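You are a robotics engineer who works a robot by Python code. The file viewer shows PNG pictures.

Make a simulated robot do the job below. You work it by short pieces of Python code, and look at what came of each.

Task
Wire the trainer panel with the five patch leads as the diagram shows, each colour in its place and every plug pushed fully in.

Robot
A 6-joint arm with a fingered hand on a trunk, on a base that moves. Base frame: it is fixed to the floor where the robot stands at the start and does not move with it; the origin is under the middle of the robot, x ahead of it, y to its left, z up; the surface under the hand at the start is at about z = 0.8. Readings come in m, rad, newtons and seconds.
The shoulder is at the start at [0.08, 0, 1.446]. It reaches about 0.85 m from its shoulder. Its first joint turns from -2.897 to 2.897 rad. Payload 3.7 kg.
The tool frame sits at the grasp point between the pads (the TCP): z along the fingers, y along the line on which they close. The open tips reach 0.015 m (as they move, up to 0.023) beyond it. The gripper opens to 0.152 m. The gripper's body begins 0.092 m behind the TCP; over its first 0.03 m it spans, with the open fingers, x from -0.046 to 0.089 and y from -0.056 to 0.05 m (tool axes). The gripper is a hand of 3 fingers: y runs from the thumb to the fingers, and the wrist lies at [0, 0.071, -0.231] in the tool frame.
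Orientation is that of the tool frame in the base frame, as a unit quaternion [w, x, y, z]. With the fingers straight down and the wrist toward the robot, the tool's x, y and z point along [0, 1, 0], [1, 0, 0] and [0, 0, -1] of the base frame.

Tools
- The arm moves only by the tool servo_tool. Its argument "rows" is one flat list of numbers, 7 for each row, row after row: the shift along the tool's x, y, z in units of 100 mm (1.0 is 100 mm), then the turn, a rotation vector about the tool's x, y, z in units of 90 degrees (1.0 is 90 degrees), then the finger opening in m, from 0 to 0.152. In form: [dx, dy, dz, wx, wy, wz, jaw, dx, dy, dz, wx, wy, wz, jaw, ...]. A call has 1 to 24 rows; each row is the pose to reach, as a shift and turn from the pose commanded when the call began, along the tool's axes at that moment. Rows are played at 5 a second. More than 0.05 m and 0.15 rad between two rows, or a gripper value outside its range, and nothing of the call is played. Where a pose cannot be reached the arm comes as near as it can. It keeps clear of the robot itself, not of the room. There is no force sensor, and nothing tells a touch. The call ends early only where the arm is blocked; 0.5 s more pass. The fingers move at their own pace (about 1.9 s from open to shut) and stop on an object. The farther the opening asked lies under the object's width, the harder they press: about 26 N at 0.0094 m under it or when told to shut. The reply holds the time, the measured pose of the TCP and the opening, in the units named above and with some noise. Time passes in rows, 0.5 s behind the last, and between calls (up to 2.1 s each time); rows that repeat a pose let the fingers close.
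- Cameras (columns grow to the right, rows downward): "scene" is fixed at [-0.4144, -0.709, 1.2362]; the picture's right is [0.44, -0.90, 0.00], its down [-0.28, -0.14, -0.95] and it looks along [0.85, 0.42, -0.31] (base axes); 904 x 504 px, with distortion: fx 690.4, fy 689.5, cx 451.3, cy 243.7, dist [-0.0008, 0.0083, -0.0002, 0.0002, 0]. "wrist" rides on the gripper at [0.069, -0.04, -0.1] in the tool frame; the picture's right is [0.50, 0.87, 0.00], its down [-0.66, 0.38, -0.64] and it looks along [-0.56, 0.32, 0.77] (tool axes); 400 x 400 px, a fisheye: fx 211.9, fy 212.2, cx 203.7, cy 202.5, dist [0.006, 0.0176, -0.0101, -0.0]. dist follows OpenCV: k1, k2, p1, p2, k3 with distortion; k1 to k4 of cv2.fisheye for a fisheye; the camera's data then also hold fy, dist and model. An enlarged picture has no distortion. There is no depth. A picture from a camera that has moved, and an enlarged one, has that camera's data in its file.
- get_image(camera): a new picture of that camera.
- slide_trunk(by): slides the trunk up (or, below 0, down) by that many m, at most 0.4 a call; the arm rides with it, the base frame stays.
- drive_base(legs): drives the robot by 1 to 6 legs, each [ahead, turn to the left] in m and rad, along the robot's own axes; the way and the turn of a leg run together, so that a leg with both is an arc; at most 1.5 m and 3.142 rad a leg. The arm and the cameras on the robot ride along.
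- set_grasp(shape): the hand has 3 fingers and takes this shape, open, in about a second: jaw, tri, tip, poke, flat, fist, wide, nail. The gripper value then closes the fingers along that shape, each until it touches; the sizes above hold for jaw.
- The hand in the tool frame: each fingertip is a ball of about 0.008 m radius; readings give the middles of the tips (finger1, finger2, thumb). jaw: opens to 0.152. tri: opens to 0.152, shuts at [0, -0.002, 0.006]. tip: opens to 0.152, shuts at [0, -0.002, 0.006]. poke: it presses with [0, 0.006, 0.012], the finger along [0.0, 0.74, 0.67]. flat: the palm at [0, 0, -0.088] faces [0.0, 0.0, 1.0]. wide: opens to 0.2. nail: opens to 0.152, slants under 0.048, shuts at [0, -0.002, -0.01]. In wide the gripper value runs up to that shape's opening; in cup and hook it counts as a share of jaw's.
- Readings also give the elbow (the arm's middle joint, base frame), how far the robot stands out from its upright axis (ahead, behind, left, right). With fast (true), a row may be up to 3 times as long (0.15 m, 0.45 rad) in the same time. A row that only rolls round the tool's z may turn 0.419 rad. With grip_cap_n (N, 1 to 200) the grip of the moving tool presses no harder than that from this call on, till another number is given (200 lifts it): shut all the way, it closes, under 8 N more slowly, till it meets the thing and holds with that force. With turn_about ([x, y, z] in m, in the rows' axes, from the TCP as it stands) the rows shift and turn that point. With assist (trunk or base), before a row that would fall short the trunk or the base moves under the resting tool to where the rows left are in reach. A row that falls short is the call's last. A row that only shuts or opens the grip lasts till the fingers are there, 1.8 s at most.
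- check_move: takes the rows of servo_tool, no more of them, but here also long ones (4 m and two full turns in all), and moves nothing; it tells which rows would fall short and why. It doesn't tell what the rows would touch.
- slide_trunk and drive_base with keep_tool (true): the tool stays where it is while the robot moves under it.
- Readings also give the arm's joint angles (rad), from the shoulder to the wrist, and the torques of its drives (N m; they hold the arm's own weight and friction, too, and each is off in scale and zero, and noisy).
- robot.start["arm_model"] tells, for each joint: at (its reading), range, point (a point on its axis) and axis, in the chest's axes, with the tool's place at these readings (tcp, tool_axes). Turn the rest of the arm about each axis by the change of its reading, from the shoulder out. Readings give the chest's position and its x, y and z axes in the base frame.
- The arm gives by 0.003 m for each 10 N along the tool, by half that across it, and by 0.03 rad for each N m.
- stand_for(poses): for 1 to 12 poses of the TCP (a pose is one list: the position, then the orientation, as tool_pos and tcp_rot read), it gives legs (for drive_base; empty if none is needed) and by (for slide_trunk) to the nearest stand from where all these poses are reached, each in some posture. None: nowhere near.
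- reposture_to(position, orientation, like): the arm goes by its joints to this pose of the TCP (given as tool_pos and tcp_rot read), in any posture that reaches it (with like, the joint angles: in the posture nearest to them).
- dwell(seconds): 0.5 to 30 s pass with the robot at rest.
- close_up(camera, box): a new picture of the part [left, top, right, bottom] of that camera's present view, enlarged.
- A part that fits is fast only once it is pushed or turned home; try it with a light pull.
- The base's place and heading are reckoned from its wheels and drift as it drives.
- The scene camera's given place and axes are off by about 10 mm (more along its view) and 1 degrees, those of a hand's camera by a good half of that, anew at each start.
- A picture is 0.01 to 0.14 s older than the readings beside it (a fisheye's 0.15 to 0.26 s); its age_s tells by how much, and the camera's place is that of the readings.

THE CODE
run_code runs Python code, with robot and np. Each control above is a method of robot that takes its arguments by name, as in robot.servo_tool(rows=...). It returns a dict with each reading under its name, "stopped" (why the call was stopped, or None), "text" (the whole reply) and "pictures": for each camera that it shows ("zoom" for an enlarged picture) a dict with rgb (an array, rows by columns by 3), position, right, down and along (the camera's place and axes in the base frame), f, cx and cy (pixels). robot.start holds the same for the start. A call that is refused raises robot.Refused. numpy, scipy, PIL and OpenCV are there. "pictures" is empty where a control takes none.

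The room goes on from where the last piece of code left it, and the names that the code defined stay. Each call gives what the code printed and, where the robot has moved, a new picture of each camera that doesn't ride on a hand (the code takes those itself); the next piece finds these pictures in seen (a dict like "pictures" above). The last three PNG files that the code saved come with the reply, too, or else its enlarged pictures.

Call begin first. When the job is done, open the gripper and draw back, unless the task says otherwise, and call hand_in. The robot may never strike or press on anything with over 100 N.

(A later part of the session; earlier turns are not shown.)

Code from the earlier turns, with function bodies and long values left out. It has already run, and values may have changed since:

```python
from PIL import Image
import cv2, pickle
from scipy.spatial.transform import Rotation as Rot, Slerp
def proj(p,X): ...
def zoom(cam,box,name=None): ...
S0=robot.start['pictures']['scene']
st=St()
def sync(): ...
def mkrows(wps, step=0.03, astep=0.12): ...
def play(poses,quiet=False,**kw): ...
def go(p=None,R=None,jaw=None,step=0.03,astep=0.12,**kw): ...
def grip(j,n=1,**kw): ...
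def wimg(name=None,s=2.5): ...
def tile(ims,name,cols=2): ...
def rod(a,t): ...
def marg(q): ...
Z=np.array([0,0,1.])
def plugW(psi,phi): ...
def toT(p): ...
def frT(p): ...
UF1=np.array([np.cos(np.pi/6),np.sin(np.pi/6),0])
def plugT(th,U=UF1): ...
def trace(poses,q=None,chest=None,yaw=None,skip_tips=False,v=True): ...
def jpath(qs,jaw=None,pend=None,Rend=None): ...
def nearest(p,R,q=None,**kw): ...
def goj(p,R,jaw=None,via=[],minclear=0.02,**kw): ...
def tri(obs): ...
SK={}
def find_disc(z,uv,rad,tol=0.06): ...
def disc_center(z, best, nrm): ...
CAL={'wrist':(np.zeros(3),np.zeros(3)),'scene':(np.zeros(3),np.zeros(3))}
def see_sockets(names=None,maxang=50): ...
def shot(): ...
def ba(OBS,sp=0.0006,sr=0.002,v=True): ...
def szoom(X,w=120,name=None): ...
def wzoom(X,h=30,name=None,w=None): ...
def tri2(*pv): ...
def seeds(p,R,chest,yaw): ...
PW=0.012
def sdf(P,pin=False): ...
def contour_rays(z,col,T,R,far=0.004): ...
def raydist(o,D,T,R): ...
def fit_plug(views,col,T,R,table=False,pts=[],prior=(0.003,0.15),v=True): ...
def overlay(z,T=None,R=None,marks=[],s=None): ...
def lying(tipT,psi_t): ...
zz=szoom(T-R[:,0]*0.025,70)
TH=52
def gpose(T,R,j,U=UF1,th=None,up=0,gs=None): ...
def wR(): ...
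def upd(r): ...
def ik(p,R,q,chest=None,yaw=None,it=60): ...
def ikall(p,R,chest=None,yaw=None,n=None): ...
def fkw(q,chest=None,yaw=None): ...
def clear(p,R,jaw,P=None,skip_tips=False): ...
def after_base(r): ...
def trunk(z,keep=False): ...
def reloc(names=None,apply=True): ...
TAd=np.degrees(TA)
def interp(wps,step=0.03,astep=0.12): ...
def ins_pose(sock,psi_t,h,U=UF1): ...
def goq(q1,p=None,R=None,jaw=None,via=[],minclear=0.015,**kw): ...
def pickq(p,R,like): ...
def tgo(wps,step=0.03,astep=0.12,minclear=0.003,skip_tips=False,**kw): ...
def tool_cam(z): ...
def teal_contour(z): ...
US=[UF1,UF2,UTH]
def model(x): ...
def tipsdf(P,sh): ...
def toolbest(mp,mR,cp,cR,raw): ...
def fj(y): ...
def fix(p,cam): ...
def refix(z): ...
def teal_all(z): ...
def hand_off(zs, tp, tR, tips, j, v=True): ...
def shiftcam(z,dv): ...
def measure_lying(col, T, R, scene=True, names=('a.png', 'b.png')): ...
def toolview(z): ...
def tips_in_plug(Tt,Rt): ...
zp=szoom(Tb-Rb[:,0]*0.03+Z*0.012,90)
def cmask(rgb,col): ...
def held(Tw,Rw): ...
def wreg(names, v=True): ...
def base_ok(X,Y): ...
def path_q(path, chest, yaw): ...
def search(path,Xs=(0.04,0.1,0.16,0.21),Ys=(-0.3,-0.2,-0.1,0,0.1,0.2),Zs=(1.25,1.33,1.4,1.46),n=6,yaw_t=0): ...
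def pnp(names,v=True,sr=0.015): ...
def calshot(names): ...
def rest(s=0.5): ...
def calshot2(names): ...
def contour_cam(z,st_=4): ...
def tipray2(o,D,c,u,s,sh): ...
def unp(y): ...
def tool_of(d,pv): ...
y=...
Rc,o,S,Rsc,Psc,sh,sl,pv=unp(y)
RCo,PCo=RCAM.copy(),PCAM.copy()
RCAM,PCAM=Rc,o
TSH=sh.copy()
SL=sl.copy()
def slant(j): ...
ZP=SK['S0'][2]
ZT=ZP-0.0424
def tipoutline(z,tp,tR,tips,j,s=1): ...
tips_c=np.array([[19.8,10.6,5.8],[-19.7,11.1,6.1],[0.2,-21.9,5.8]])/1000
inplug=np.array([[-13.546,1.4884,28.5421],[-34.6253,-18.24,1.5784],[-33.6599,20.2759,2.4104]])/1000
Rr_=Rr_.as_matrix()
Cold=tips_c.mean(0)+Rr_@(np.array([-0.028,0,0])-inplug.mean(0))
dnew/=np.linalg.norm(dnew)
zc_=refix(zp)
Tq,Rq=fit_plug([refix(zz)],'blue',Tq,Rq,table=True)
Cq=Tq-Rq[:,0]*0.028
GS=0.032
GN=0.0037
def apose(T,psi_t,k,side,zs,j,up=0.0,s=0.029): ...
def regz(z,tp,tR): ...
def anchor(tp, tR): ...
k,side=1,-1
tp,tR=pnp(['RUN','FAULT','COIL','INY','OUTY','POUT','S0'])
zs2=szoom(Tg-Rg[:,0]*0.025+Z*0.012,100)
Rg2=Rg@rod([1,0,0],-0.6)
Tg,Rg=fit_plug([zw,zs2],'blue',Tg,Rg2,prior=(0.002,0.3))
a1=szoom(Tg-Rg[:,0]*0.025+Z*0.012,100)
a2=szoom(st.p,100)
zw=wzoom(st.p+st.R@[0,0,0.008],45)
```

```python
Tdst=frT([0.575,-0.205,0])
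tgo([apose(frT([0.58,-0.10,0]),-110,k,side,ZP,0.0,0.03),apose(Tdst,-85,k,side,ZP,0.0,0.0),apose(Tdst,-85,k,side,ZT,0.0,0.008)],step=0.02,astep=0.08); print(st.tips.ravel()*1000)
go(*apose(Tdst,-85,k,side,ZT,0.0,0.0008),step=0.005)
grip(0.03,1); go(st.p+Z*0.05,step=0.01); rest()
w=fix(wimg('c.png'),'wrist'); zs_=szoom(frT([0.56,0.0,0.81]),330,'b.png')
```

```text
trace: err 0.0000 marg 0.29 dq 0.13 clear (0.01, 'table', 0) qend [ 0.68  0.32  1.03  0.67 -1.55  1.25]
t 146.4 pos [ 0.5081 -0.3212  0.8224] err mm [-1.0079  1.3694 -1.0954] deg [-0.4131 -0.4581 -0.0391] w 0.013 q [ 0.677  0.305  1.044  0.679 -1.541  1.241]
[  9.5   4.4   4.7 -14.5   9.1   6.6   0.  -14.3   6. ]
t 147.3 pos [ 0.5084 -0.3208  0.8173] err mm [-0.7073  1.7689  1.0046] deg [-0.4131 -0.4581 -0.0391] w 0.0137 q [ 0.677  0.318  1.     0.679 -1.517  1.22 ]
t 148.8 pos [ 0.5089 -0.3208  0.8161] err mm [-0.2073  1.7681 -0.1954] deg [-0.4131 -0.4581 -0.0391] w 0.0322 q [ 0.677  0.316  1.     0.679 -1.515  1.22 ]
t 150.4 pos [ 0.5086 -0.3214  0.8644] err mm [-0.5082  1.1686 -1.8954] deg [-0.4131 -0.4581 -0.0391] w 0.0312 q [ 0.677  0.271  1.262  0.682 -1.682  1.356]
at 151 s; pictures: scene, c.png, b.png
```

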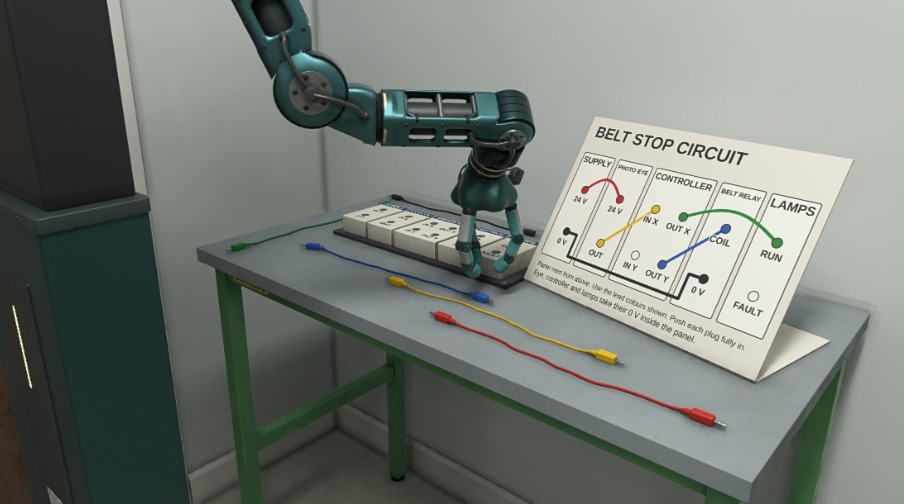

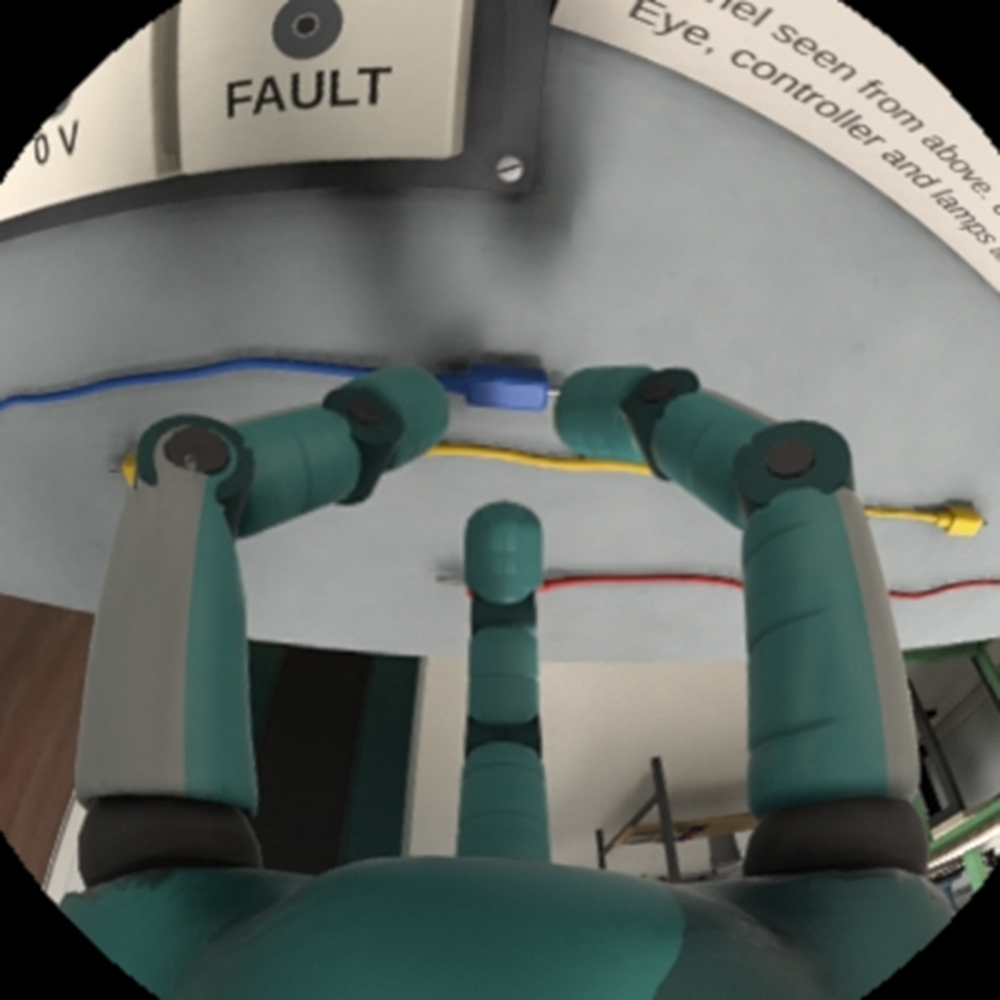

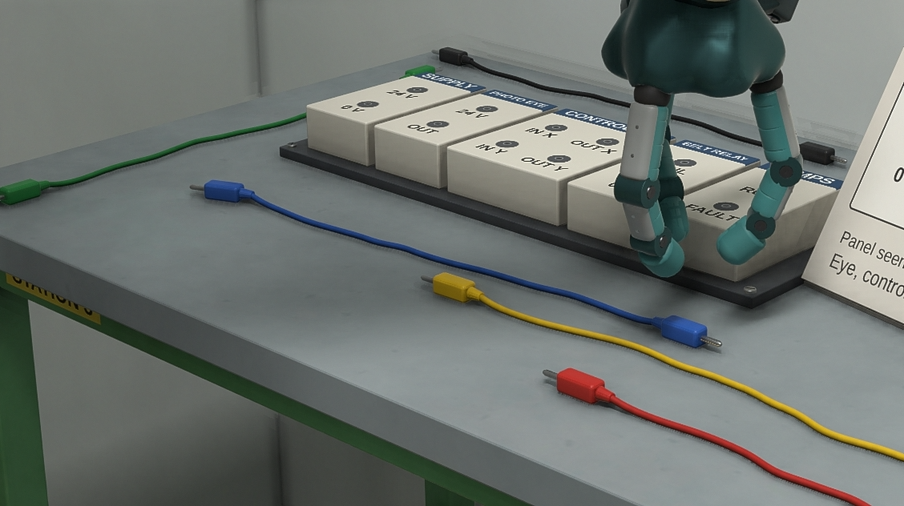

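```python
Tb,Rb=lying([0.575,-0.205],-85); zz=szoom(Tb-Rb[:,0]*0.025,70); Tb,Rb=fit_plug([zz],'blue',Tb,Rb,table=True)
def measure_lying(col,T,R,scene=True,names=('a.png','b.png'),zs=None):
    zs=ZT if zs is None else zs
    rest(); w=fix(wimg(),'wrist'); c=T-R[:,0]*0.025; zw=wzoom(c,min(60,0.042/np.linalg.norm(c-w['position'])*212),w=w); tp,tR=zw['tool']
    dz=0
    if scene:
        zp=szoom(c,70); zh=szoom((tp+c)/2,110); Ts,Rs_=fit_plug([zp],col,np.r_[T[:2],zs+PW/2],R,table=True)
        off,d=hand_off([zh],tp,tR,st.tips,st.r['width']); k=0.
        for it in range(2):
            Tw,Rw=fit_plug([shiftcam(zw,off+d*k)],col,Ts,Rs_,table=True,v=False)
            cw=Tw-Rw[:,0]*0.028; cs=Ts-Rs_[:,0]*0.028; v=cw-zw['position']; g=d-v*d[2]/v[2]; dh=np.r_[d[:2],0]
            k+=((cs-cw)@dh)/(g@dh)
        off=off+d*k; print('hand true-minus-read (T) mm',toT(off)*1000,'left over',toT(cs-cw)*1000); dz=-off[2]
        Image.fromarray(overlay(zh,Ts,Rs_,marks=[tp+off+tR@t for t in st.tips])).save(names[1])
    T2,R2=fit_plug([zw],col,np.r_[T[:2],zs+PW/2+dz],R,table=True); Image.fromarray(overlay(zw,T2,R2)).save(names[0])
    dR=st.R@tR.T; G=T2-R2[:,0]*GS; G2=st.p+dR@(G-tp); print('axis z in command terms %.4f'%G2[2])
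    return G2+R2[:,0]*GS,R2
trunk(1.42)
ok=tgo([(st.p+Z*0.06,st.R,0.03),gpose(Tb,Rb,0.03,up=0.09,gs=GS+0.035),gpose(Tb,Rb,0.03,up=0.02,gs=GS+0.035)])
if ok: T2,R2=measure_lying('blue',Tb,Rb)
```

```text
fit n [139] rms mm 0.23 tip(T) [ 0.571  -0.2046  0.8055] psi_t -89.8 a [-0.2621 -0.965   0.    ]
base(T) [0.1635 0.0035 0.    ] yaw_t 0.3 chest z 1.4221 tcp(T) [ 0.5759 -0.1758  0.8279] stopped None
trace: err 0.0001 marg 0.14 dq 0.20 clear (0.0113, 'panel', 15) qend [-0.06 -0.07  1.51 -0.59 -0.91  2.64]
t 155.4 pos [ 0.5123 -0.2868  0.8394] err mm [-0.8081 -0.2585 -2.5515] deg [-0.0837 -0.0956  0.1694] w 0.0312 q [-0.061 -0.07   1.504 -0.597 -0.892  2.648]
fit n [185] rms mm 0.23 tip(T) [ 0.571  -0.2045  0.8055] psi_t -89.9 a [-0.2632 -0.9647  0.    ]
hand off right/up mm [ 1.4809 -1.0789] n 101 rms 0.31
hand true-minus-read (T) mm [ 1.7857 -0.4331 -1.586 ] left over [-0.6588  0.717   0.    ]
fit n [252] rms mm 0.14 tip(T) [ 0.5697 -0.2048  0.8071] psi_t -90.2 a [-0.2683 -0.9633  0.    ]
axis z in command terms 0.8083
at 156 s; pictures: scene, b.png, a.png
```

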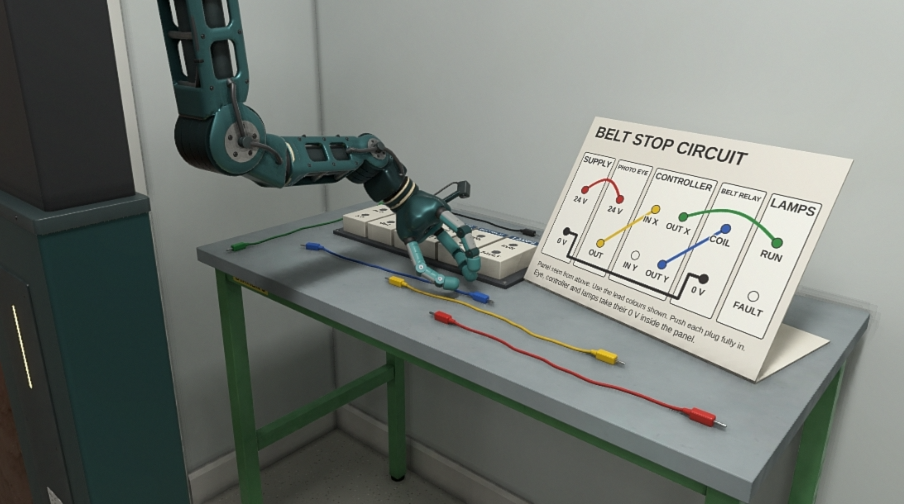

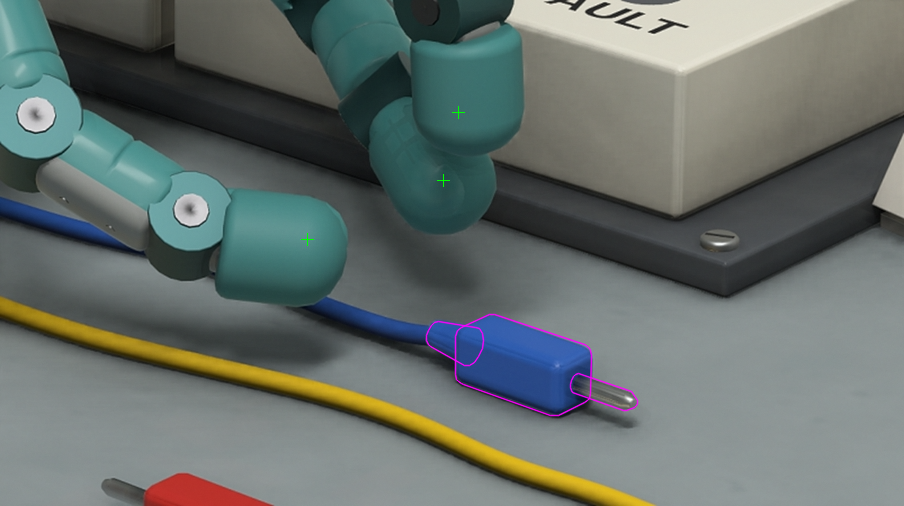

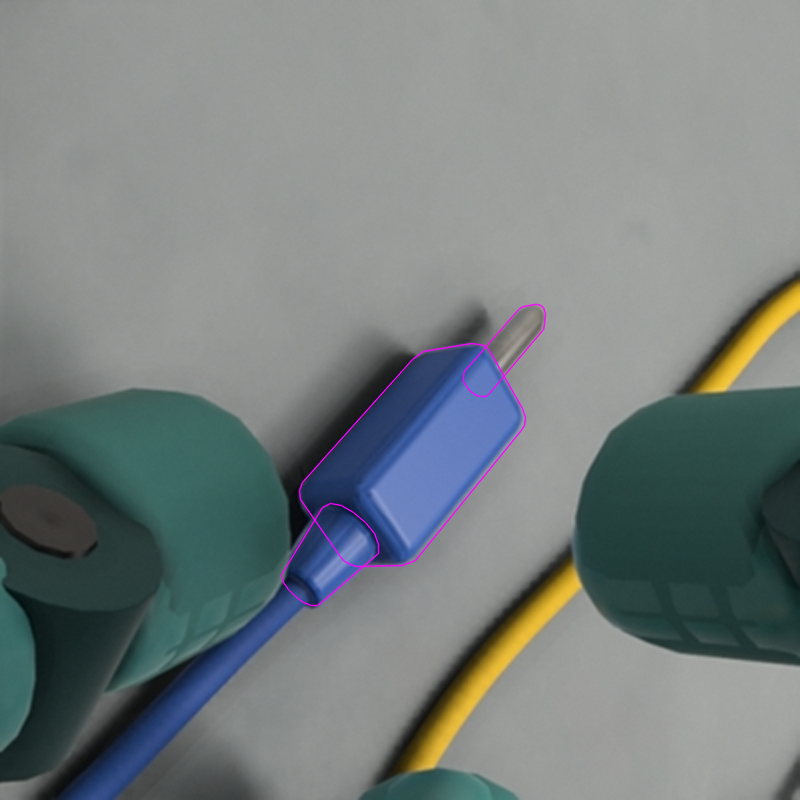

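```python
def gpose(T,R,j,U=UF1,th=None,up=0,gs=None):
    Rh=R@plugT(TH if th is None else th,U).T; r=max(j,0.0125)/2+0.008
    G=T-R[:,0]*(GS if gs is None else gs)+R[:,2]*(GN+up); return G-Rh@(-0.5*r*U+0.006*Z),Rh,j
def descend(T2,R2,U=UF1,th=None,up=-0.0003):
    return tgo([gpose(T2,R2,0.03,U,th,up=0.014),gpose(T2,R2,0.028,U,th,up=0.003),gpose(T2,R2,0.026,U,th,up=up)],step=0.008,skip_tips=True,minclear=-0.001)
def pinch(T2,R2,U=UF1,th=None,up=-0.0003,cap=4):
    play([gpose(T2,R2,j,U,th,up=up) for j in (0.022,0.019,0.019,0.016,0.016,0.013)],grip_cap_n=cap,quiet=True); print('tips',st.tips.ravel()*1000)
    play([gpose(T2,R2,0.0,U,th,up=up)]*3); print('tips',st.tips.ravel()*1000)
descend(T2,R2); rest()
zh=szoom(Tb-Rb[:,0]*0.03+Z*0.012,90); off,d=hand_off([zh],st.p,st.R,st.tips,st.r['width']); print(st.r['joint torques'],(st.mp-st.p)*1000)
pinch(T2,R2)
ims=[];ims2=[szoom(Tb-Rb[:,0]*0.03+Z*0.012,70)['rgb']]
go(st.p+Z*0.008,step=0.004)
for t_ in (0.5,5,5,5):
    rest(t_); print(st.r['time_s'],st.r['width'],st.tips.ravel()*1000); ims.append(overlay(zoom('wrist',[170,130,240,200])))
    if len(ims) in (1,4): ims2.append(szoom(Tb-Rb[:,0]*0.03+Z*0.018,70)['rgb'])
tile(ims,'a.png'); tile(ims2,'b.png')
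```

```text
trace: err 0.0001 marg 0.38 dq 0.03 clear (0.0106, 'panel', 15) qend [ 0.06 -0.05  1.42 -0.56 -0.78  2.56]
t 157.8 pos [ 0.505  -0.3196  0.822 ] err mm [ 1.6373 -0.4616 -1.6255] deg [-0.1383 -0.1282  0.1031] w 0.0246 q [ 0.065 -0.047  1.41  -0.564 -0.77   2.567]
hand off right/up mm [ 1.9446 -1.1922] n 120 rms 0.32
[-0.18, 5.54, 0.18, 4.09, -0.6, 0.36, -0.12] [ 1.5373 -0.4614 -1.6255]
tips [  9.9   5.4   4.3 -11.5   7.5   3.8   0.3 -15.7   5.4]
t 161.0 pos [ 0.5053 -0.3171  0.8183] err mm [ 1.3837  0.0363 -2.666 ] deg [ 0.0061 -0.1101  0.0757] w 0.0189 q [ 0.058 -0.047  1.4   -0.572 -0.766  2.583]
tips [  8.9   5.2   3.7 -11.5   7.5   3.8   0.3 -15.7   5.4]
t 161.9 pos [ 0.5049 -0.316   0.8278] err mm [ 0.9855  1.1369 -1.166 ] deg [ 0.0061 -0.1101  0.0757] w 0.0189 q [ 0.056 -0.054  1.44  -0.555 -0.792  2.56 ]
162.4 0.0189 [  8.9   5.2   3.7 -11.5   7.5   3.8   0.3 -15.7   5.4]
167.4 0.0189 [  8.9   5.2   3.7 -11.5   7.5   3.8   0.3 -15.7   5.4]
172.4 0.0189 [  8.9   5.2   3.7 -11.5   7.5   3.8   0.3 -15.7   5.4]
177.4 0.0189 [  8.9   5.2   3.7 -11.5   7.5   3.8   0.3 -15.7   5.4]
at 177 s; pictures: scene, a.png, b.png
```

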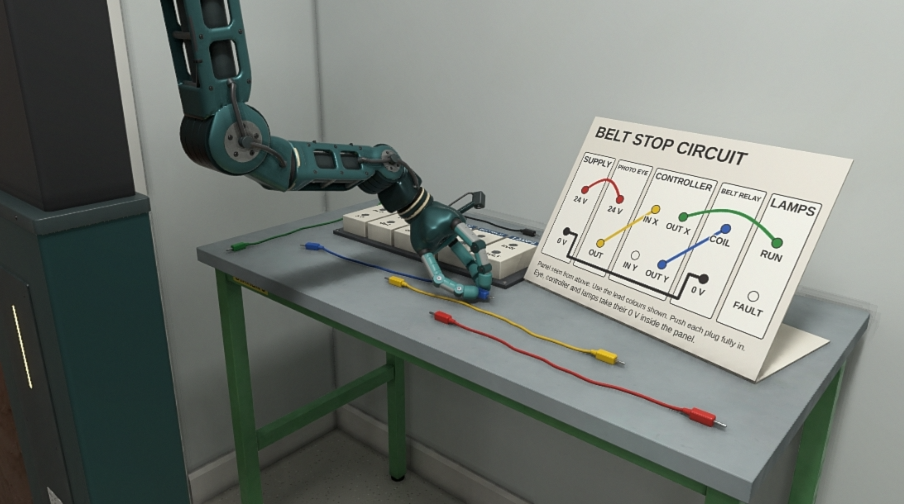

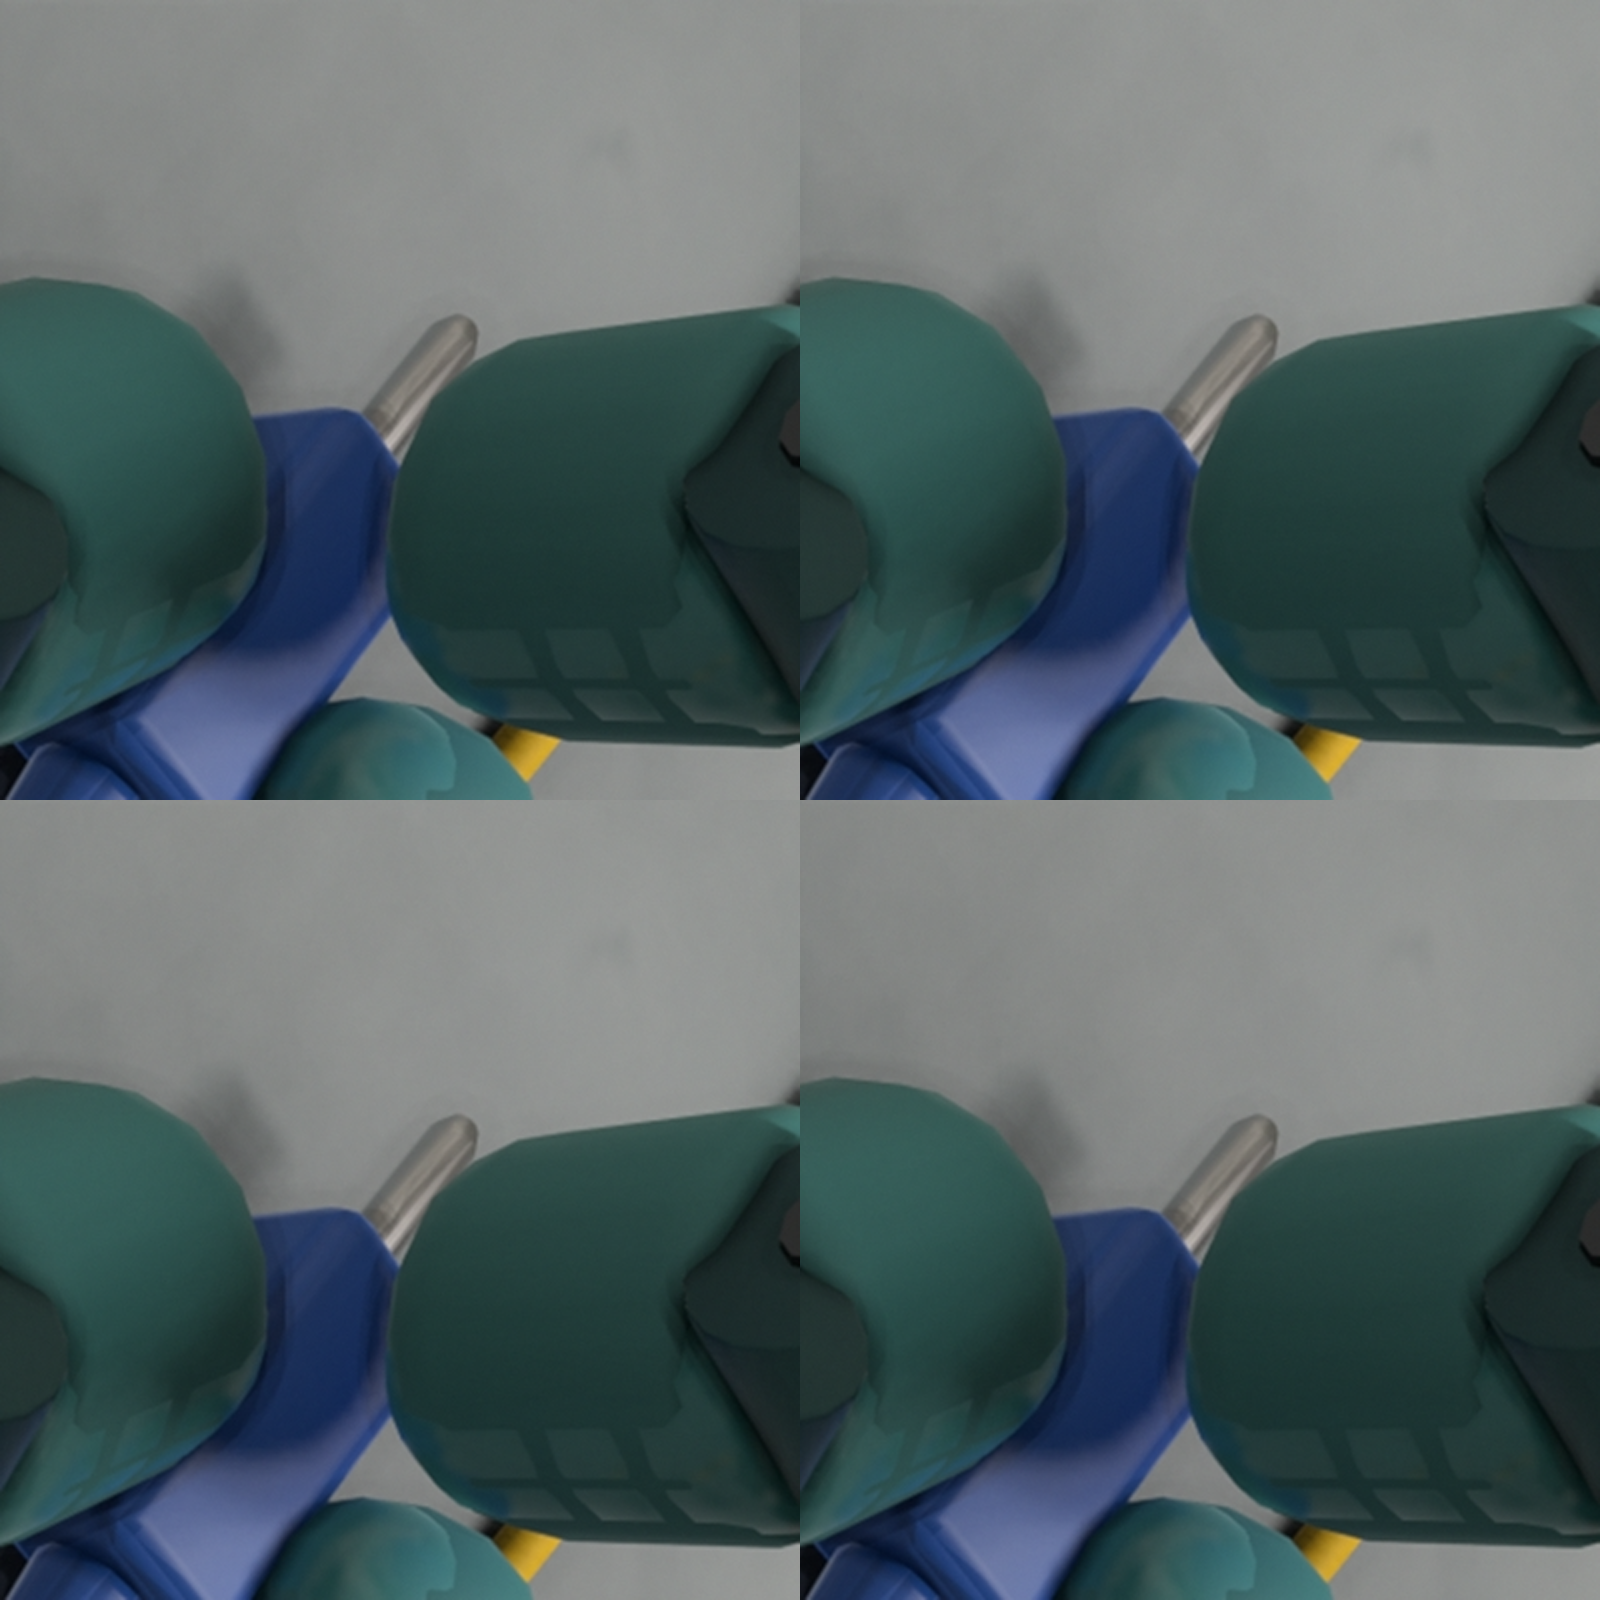

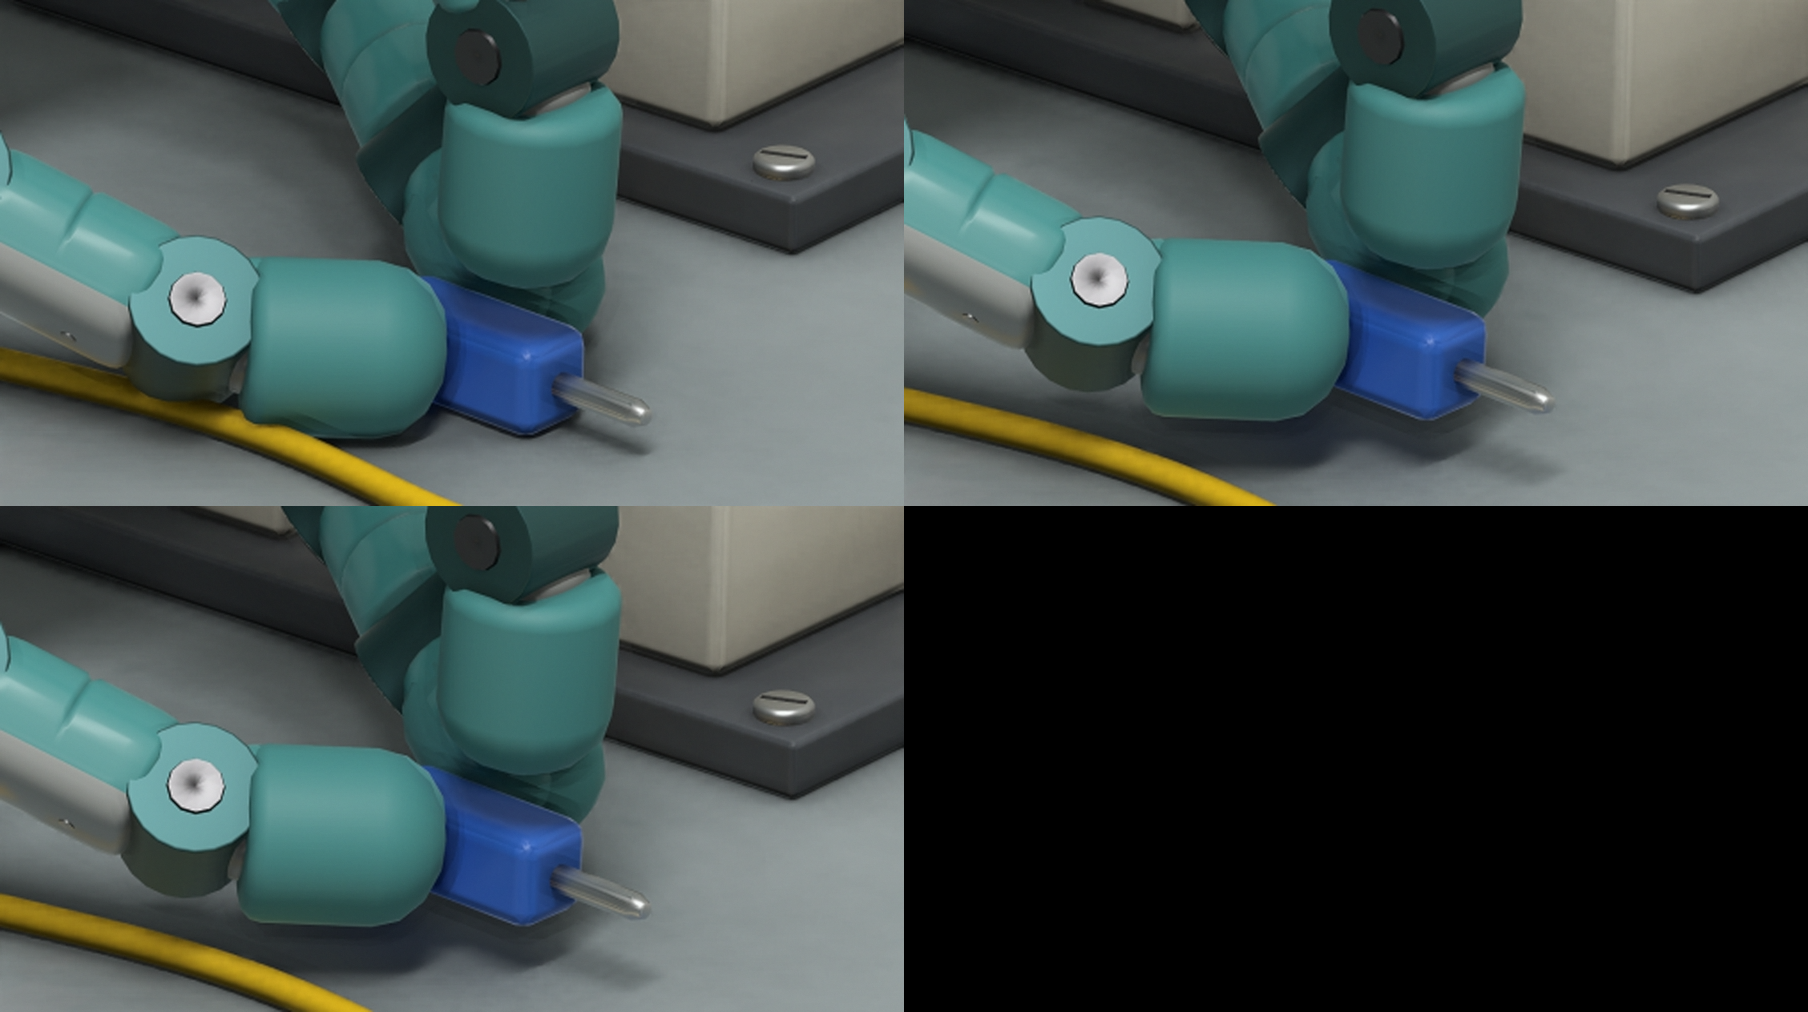

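```python
g_T=st.R.T@(T2+Z*0.008-st.p); g_R=st.R.T@R2; print(g_T)
grip(0.0,2,grip_cap_n=7); print(st.tips.ravel()*1000); ims=[overlay(zoom('wrist',[170,130,240,200]),s=1)]
tgo([(st.p+Z*0.07,st.R,0.0),held(frT([0.585,-0.06,0.87]),plugW(-100+TAd,60))],step=0.02,astep=0.08); rest(); print(st.tips.ravel()*1000); ims.append(overlay(zoom('wrist',[170,130,240,200]),s=1))
tgo([held(frT([0.59,-0.02,0.865]),plugW(-105+TAd,90))],step=0.02,astep=0.08); rest(); print(st.tips.ravel()*1000); ims.append(overlay(zoom('wrist',[170,130,240,200]),s=1))
rest(3); ims.append(overlay(zoom('wrist',[170,130,240,200]),s=1))
tile(ims,'a.png'); szoom(st.p+frT([0,0.08,-0.01]),260,'b.png');
```

```text
[0.0086 0.0049 0.0333]
t 178.3 pos [ 0.5048 -0.3162  0.8277] err mm [ 0.8851  0.9371 -1.266 ] deg [ 0.0061 -0.1101  0.0757] w 0.0165 q [ 0.056 -0.054  1.438 -0.557 -0.792  2.562]
[  5.3   3.2   1.2 -11.5   7.5   3.8   0.3 -15.7   5.4]
trace: err 0.0000 marg 0.49 dq 0.10 clear (0.0197, 'panel', 15) qend [ 0.4  -0.    1.89  0.58 -1.36  2.48]
t 182.3 pos [ 0.5521 -0.2087  0.9038] err mm [ 1.7784 -0.2028 -0.5628] deg [0.2816 0.0648 0.1946] w 0.0153 q [ 0.396  0.002  1.873  0.585 -1.356  2.471]
[  5.3   3.2   1.2 -11.4   7.4   5.5   0.3 -15.7   5.4]
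trace: err 0.0000 marg 0.54 dq 0.08 clear (0.0534, 'panel', 0) qend [ 0.65  0.01  1.6   1.13 -1.34  2.34]
t 184.7 pos [ 0.5594 -0.1861  0.8972] err mm [ 2.318   0.7764 -0.1415] deg [-0.0394  0.037   0.2273] w 0.0153 q [ 0.648  0.016  1.59   1.131 -1.34   2.335]
[  5.3   3.2   1.2 -11.4   7.4   5.5   0.3 -15.7   5.4]
at 188 s; pictures: scene, a.png, b.png
```

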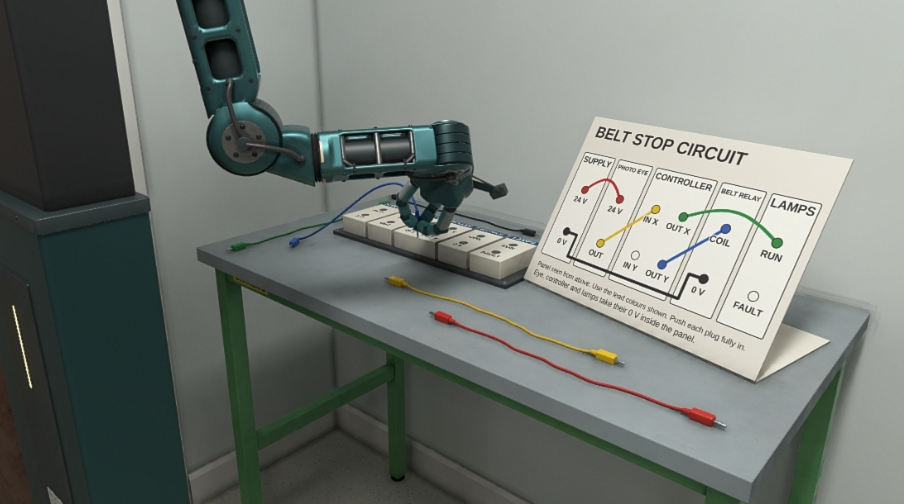

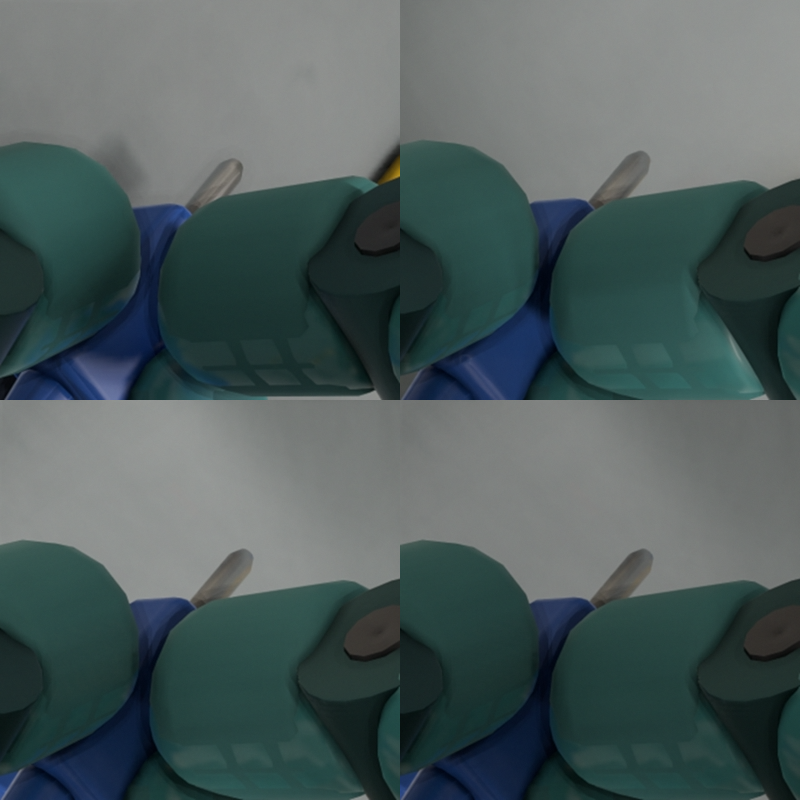

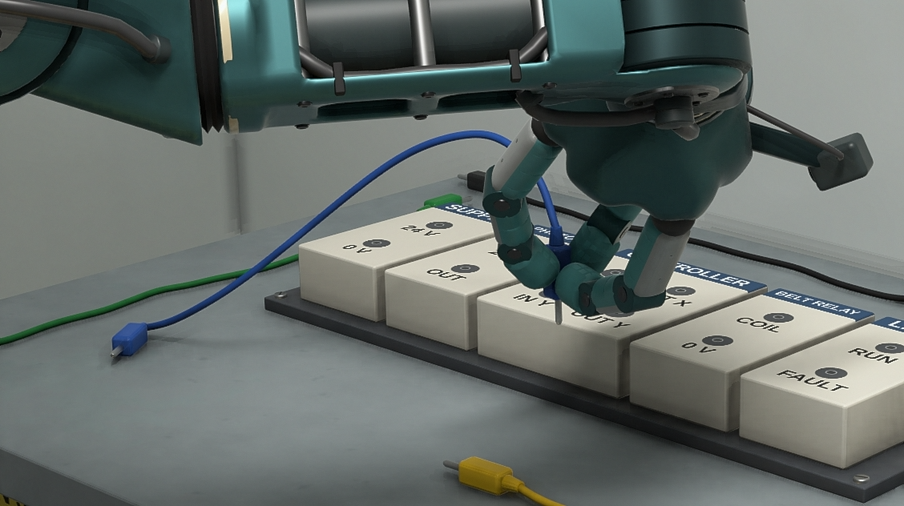

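```python
def grid(im,s,step=20):
    im=im.copy(); H,W=im.shape[:2]
    for x in range(0,W,step*5):
        cv2.line(im,(x,0),(x,6),(255,255,0),1); cv2.putText(im,str(x),(x+2,16),0,0.35,(255,255,0),1)
    for y in range(0,H,step*5):
        cv2.line(im,(0,y),(6,y),(255,255,0),1); cv2.putText(im,str(y),(8,y+4),0,0.35,(255,255,0),1)
    return im
class H_: pass
hv=H_()
def look_pin(sock,names,reg=True):
    rest(); r_=pnp(names) if reg else None
    if r_ is None: w=fix(wimg(),'wrist'); r_=w['tool']
    tp,tR=r_; Tw=tp+tR@g_T; Rw=tR@g_R; c=(Tw+SK[sock])/2+Z*0.008
    w=regz(fix(wimg(),'wrist'),tp,tR); hv.zw=regz(wzoom(c,33,w=w),tp,tR); hv.zs=szoom(c+Z*0.005,70); hv.tp,hv.tR,hv.T,hv.R,hv.sock=tp,tR,Tw,Rw,sock
    return tp,tR
def show_pin(model=True):
    T,R=(hv.T,hv.R) if model else (None,None)
    Image.fromarray(overlay(hv.zw,T,R,marks=[SK[hv.sock]],s=2)).save('a.png')
    im=overlay(hv.zs,T,R,marks=[SK[hv.sock]],s=2); Image.fromarray(im[:,904-450:904+450]).save('b.png')
W2=lambda u,v:(hv.zw,(u+0.5)/2-0.5,(v+0.5)/2-0.5)
S2=lambda u,v:(hv.zs,(u+454+0.5)/2-0.5,(v+0.5)/2-0.5)
tgo([held(SK['OUTY']+frT([-0.04,-0.01,0.03]),plugW(-105+TAd,90)),held(SK['OUTY']+Z*0.025,plugW(-105+TAd,90)),held(SK['OUTY']+Z*0.010,plugW(-105+TAd,90))],step=0.012)
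look_pin('OUTY',['COIL','B0','OUTX','INX','OUTY','P24'])
hv.T,hv.R=fit_plug([hv.zw,hv.zs],'blue',hv.T,hv.R,prior=(0.002,0.08)); show_pin()
```

```text
trace: err 0.0002 marg 0.58 dq 0.04 clear (0.0237, 'panel', 0) qend [ 0.43  0.18  1.33  1.13 -1.1   2.35]
t 190.7 pos [ 0.649  -0.1749  0.884 ] err mm [ 1.6618  0.2418 -0.2369] deg [-0.1524 -0.0487  0.2679] w 0.0153 q [ 0.426  0.19   1.321  1.129 -1.1    2.344]
pnp ['B0', 'OUTX', 'INX', 'OUTY', 'P24'] rot(T) deg [-0.0113  0.1496  0.0945] cam shift [ 1.07   -0.7958 -0.6144] rms mrad 0.11 tcp true-cmd (T) [ 1.1254 -0.4338 -0.4974]
fit n [71, 32] rms mm 0.32 tip(T) [0.6723 0.0129 0.8515] psi_t -132.8 a [-0.2024 -0.1254 -0.9712]
at 191 s; pictures: scene, a.png, b.png
```

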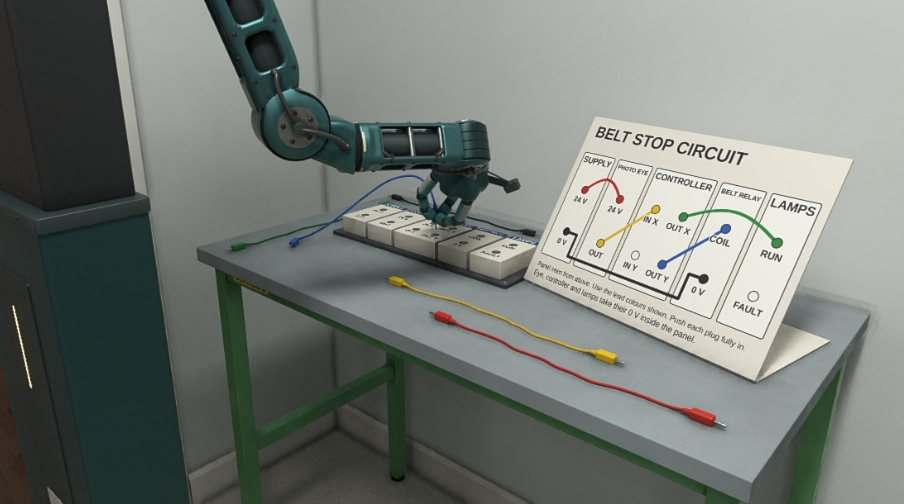

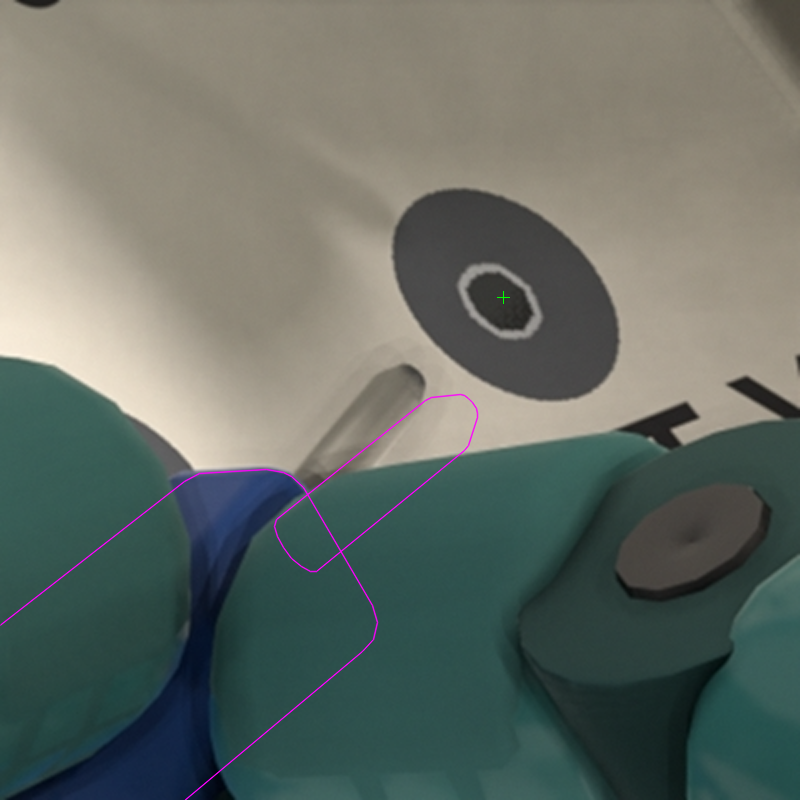

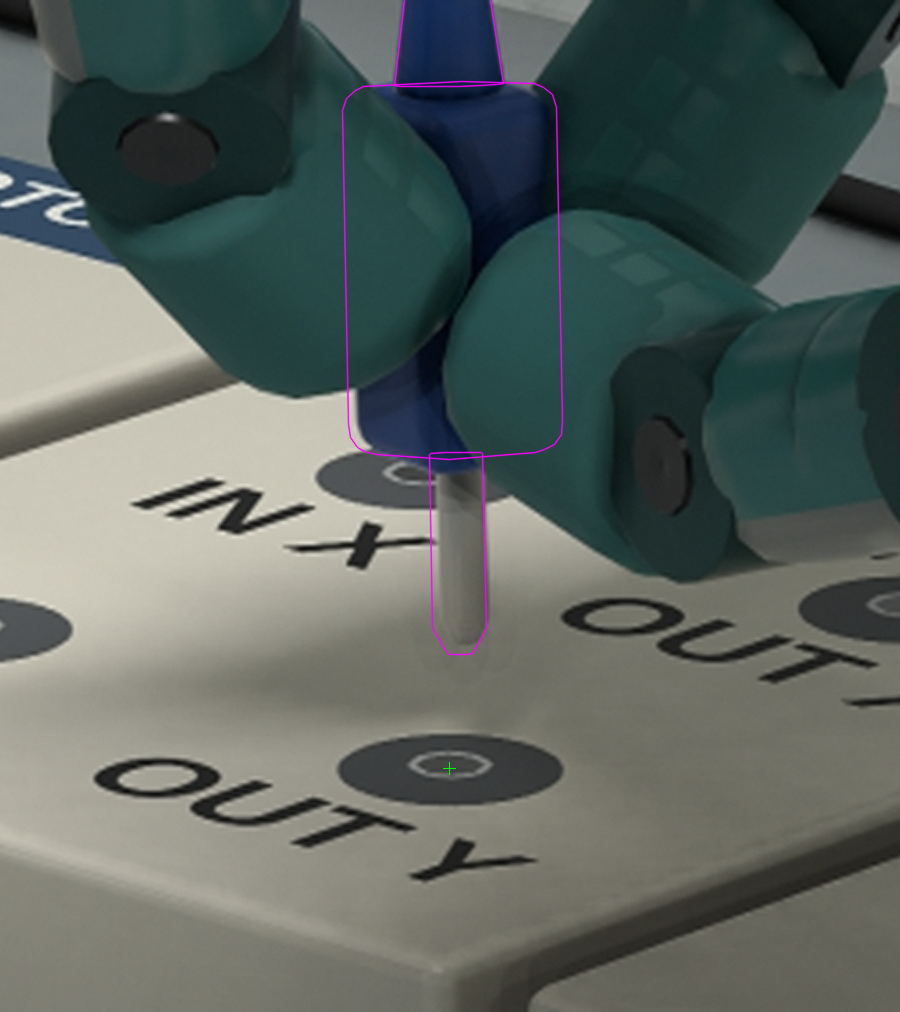

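```python
def fit_held(col,tipw,tips_,extra=[],prior=(0.003,0.1)):
    X,m=tri2(W2(*tipw),S2(*tips_)); print('tip-socket (T) mm',toT(X-SK[hv.sock])*1000,'miss',m)
    Rw=hv.tR@g_R
    hv.T,hv.R=fit_plug([hv.zw,hv.zs]+extra,col,X,Rw,pts=[W2(*tipw),S2(*tips_)],prior=prior)
    print('fit tip-socket (T)',toT(hv.T-SK[hv.sock])*1000,'axis(T)',toT(hv.R[:,0]),'turn in hand deg',np.degrees(Rot.from_matrix(Rw.T@hv.R).as_rotvec()))
w=regz(fix(wimg(),'wrist'),hv.tp,hv.tR); zr=regz(wzoom(hv.tp+hv.tR@(g_T-g_R[:,0]*0.035),45,w=w),hv.tp,hv.tR); zsr=szoom(hv.tp+Z*0.003,70)
fit_held('blue',(414,372),(464,643),[zr,zsr]); show_pin(); Image.fromarray(overlay(zr,hv.T,hv.R)).save('c.png')
```

```text
tip-socket (T) mm [ 1.5759 -0.0256  9.0001] miss [0.02 0.02]
fit n [57, 32, 54, 29] rms mm 0.14 tip(T) [0.6754 0.0152 0.8511] psi_t -99.6 a [-0.0192 -0.0412 -0.999 ]
fit tip-socket (T) [ 1.4924 -0.1382  9.1752] axis(T) [-0.0076 -0.0448 -0.999 ] turn in hand deg [-0.4905 -2.4437  0.2947]
at 191 s; pictures: a.png, b.png, c.png
```

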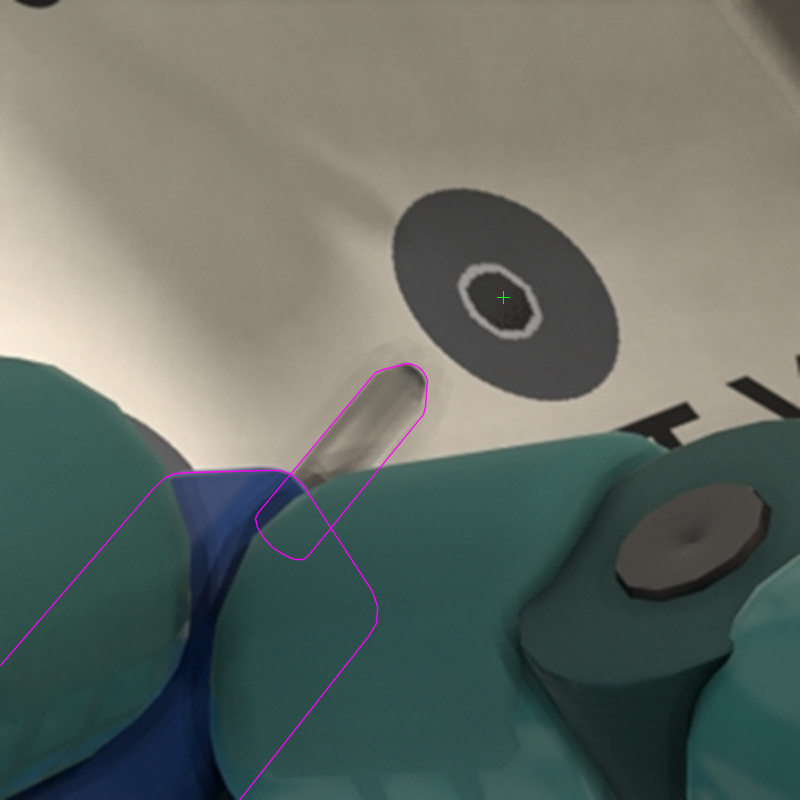

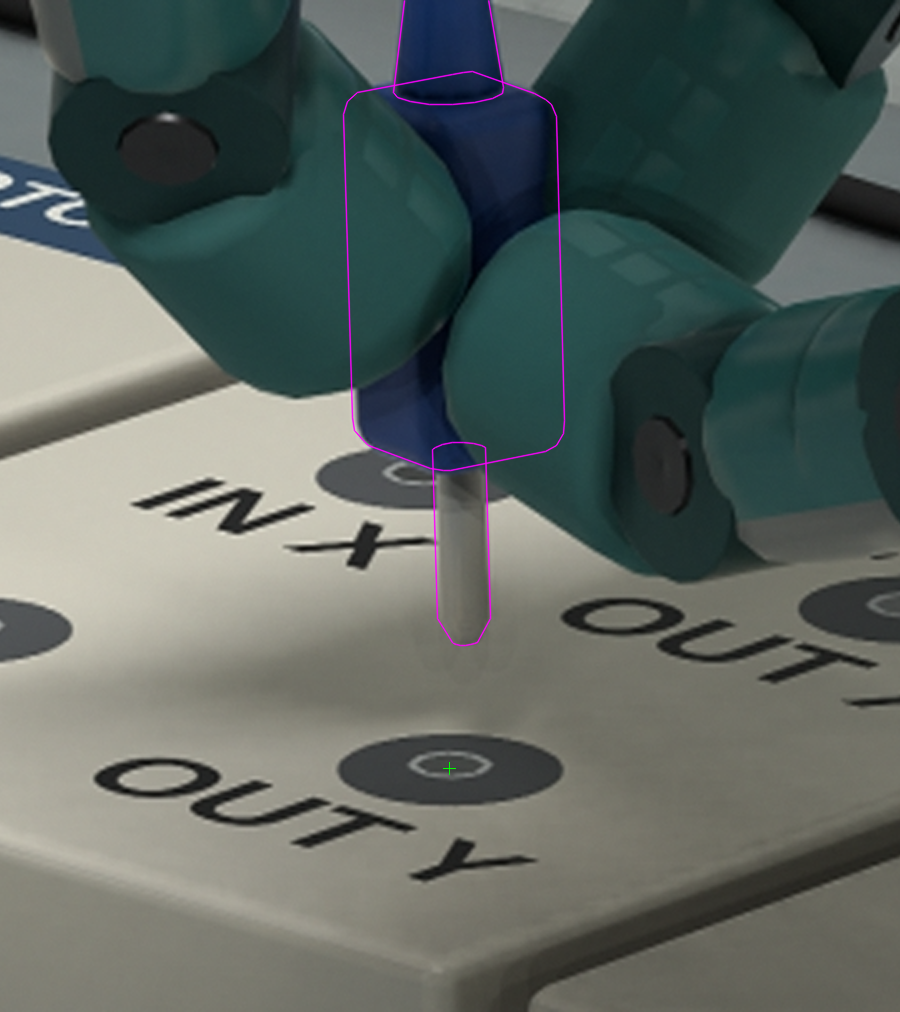

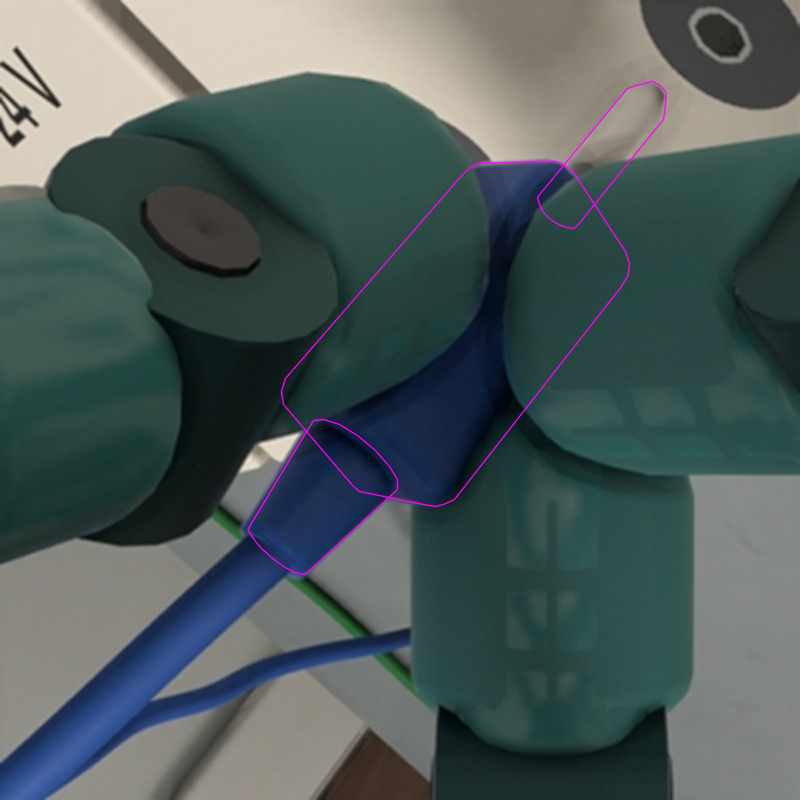

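```python
def adopt():
    global g_T,g_R
    g_T=hv.tR.T@(hv.T-hv.tp); g_R=hv.tR.T@hv.R; anchor(hv.tp,hv.tR)
    a=hv.R[:,0]; ax=np.cross(a,-Z); hv.Rv=Rot.from_rotvec(ax/np.linalg.norm(ax)*np.arcsin(np.linalg.norm(ax))).as_matrix()@hv.R
def at(h,dxy=np.zeros(3)): return held(SK[hv.sock]+Z*h+dxy,hv.Rv)
adopt()
play(mkrows([at(0.006),at(0.002)],0.002,0.02))
look_pin('OUTY',['B0','OUTX','INX','OUTY']); print('pred tip-socket',toT(hv.T-SK['OUTY'])*1000,toT(hv.R[:,0])); show_pin()
```

```text
anchor shift(T) mm [ 1.1254 -0.4338 -0.4974] deg [-0.0948  0.1393  0.2839]
t 192.7 pos [ 0.6459 -0.1769  0.8757] err mm [-0.3874 -0.2321 -0.2395] deg [ 0.2075 -0.0748 -0.2027] w 0.0153 q [ 0.454  0.206  1.234  1.21  -1.108  2.274]
pnp ['B0', 'INX'] rot(T) deg [ 0.0299 -0.0257  0.0528] cam shift [ 0.7327 -0.6998 -0.2537] rms mrad 0.00 tcp true-cmd (T) [ 0.0155 -0.8374  0.2094]
pred tip-socket [ 0.0768 -0.708   2.2739] [ 0.0018  0.0041 -1.    ]
at 193 s; pictures: scene, a.png, b.png
```

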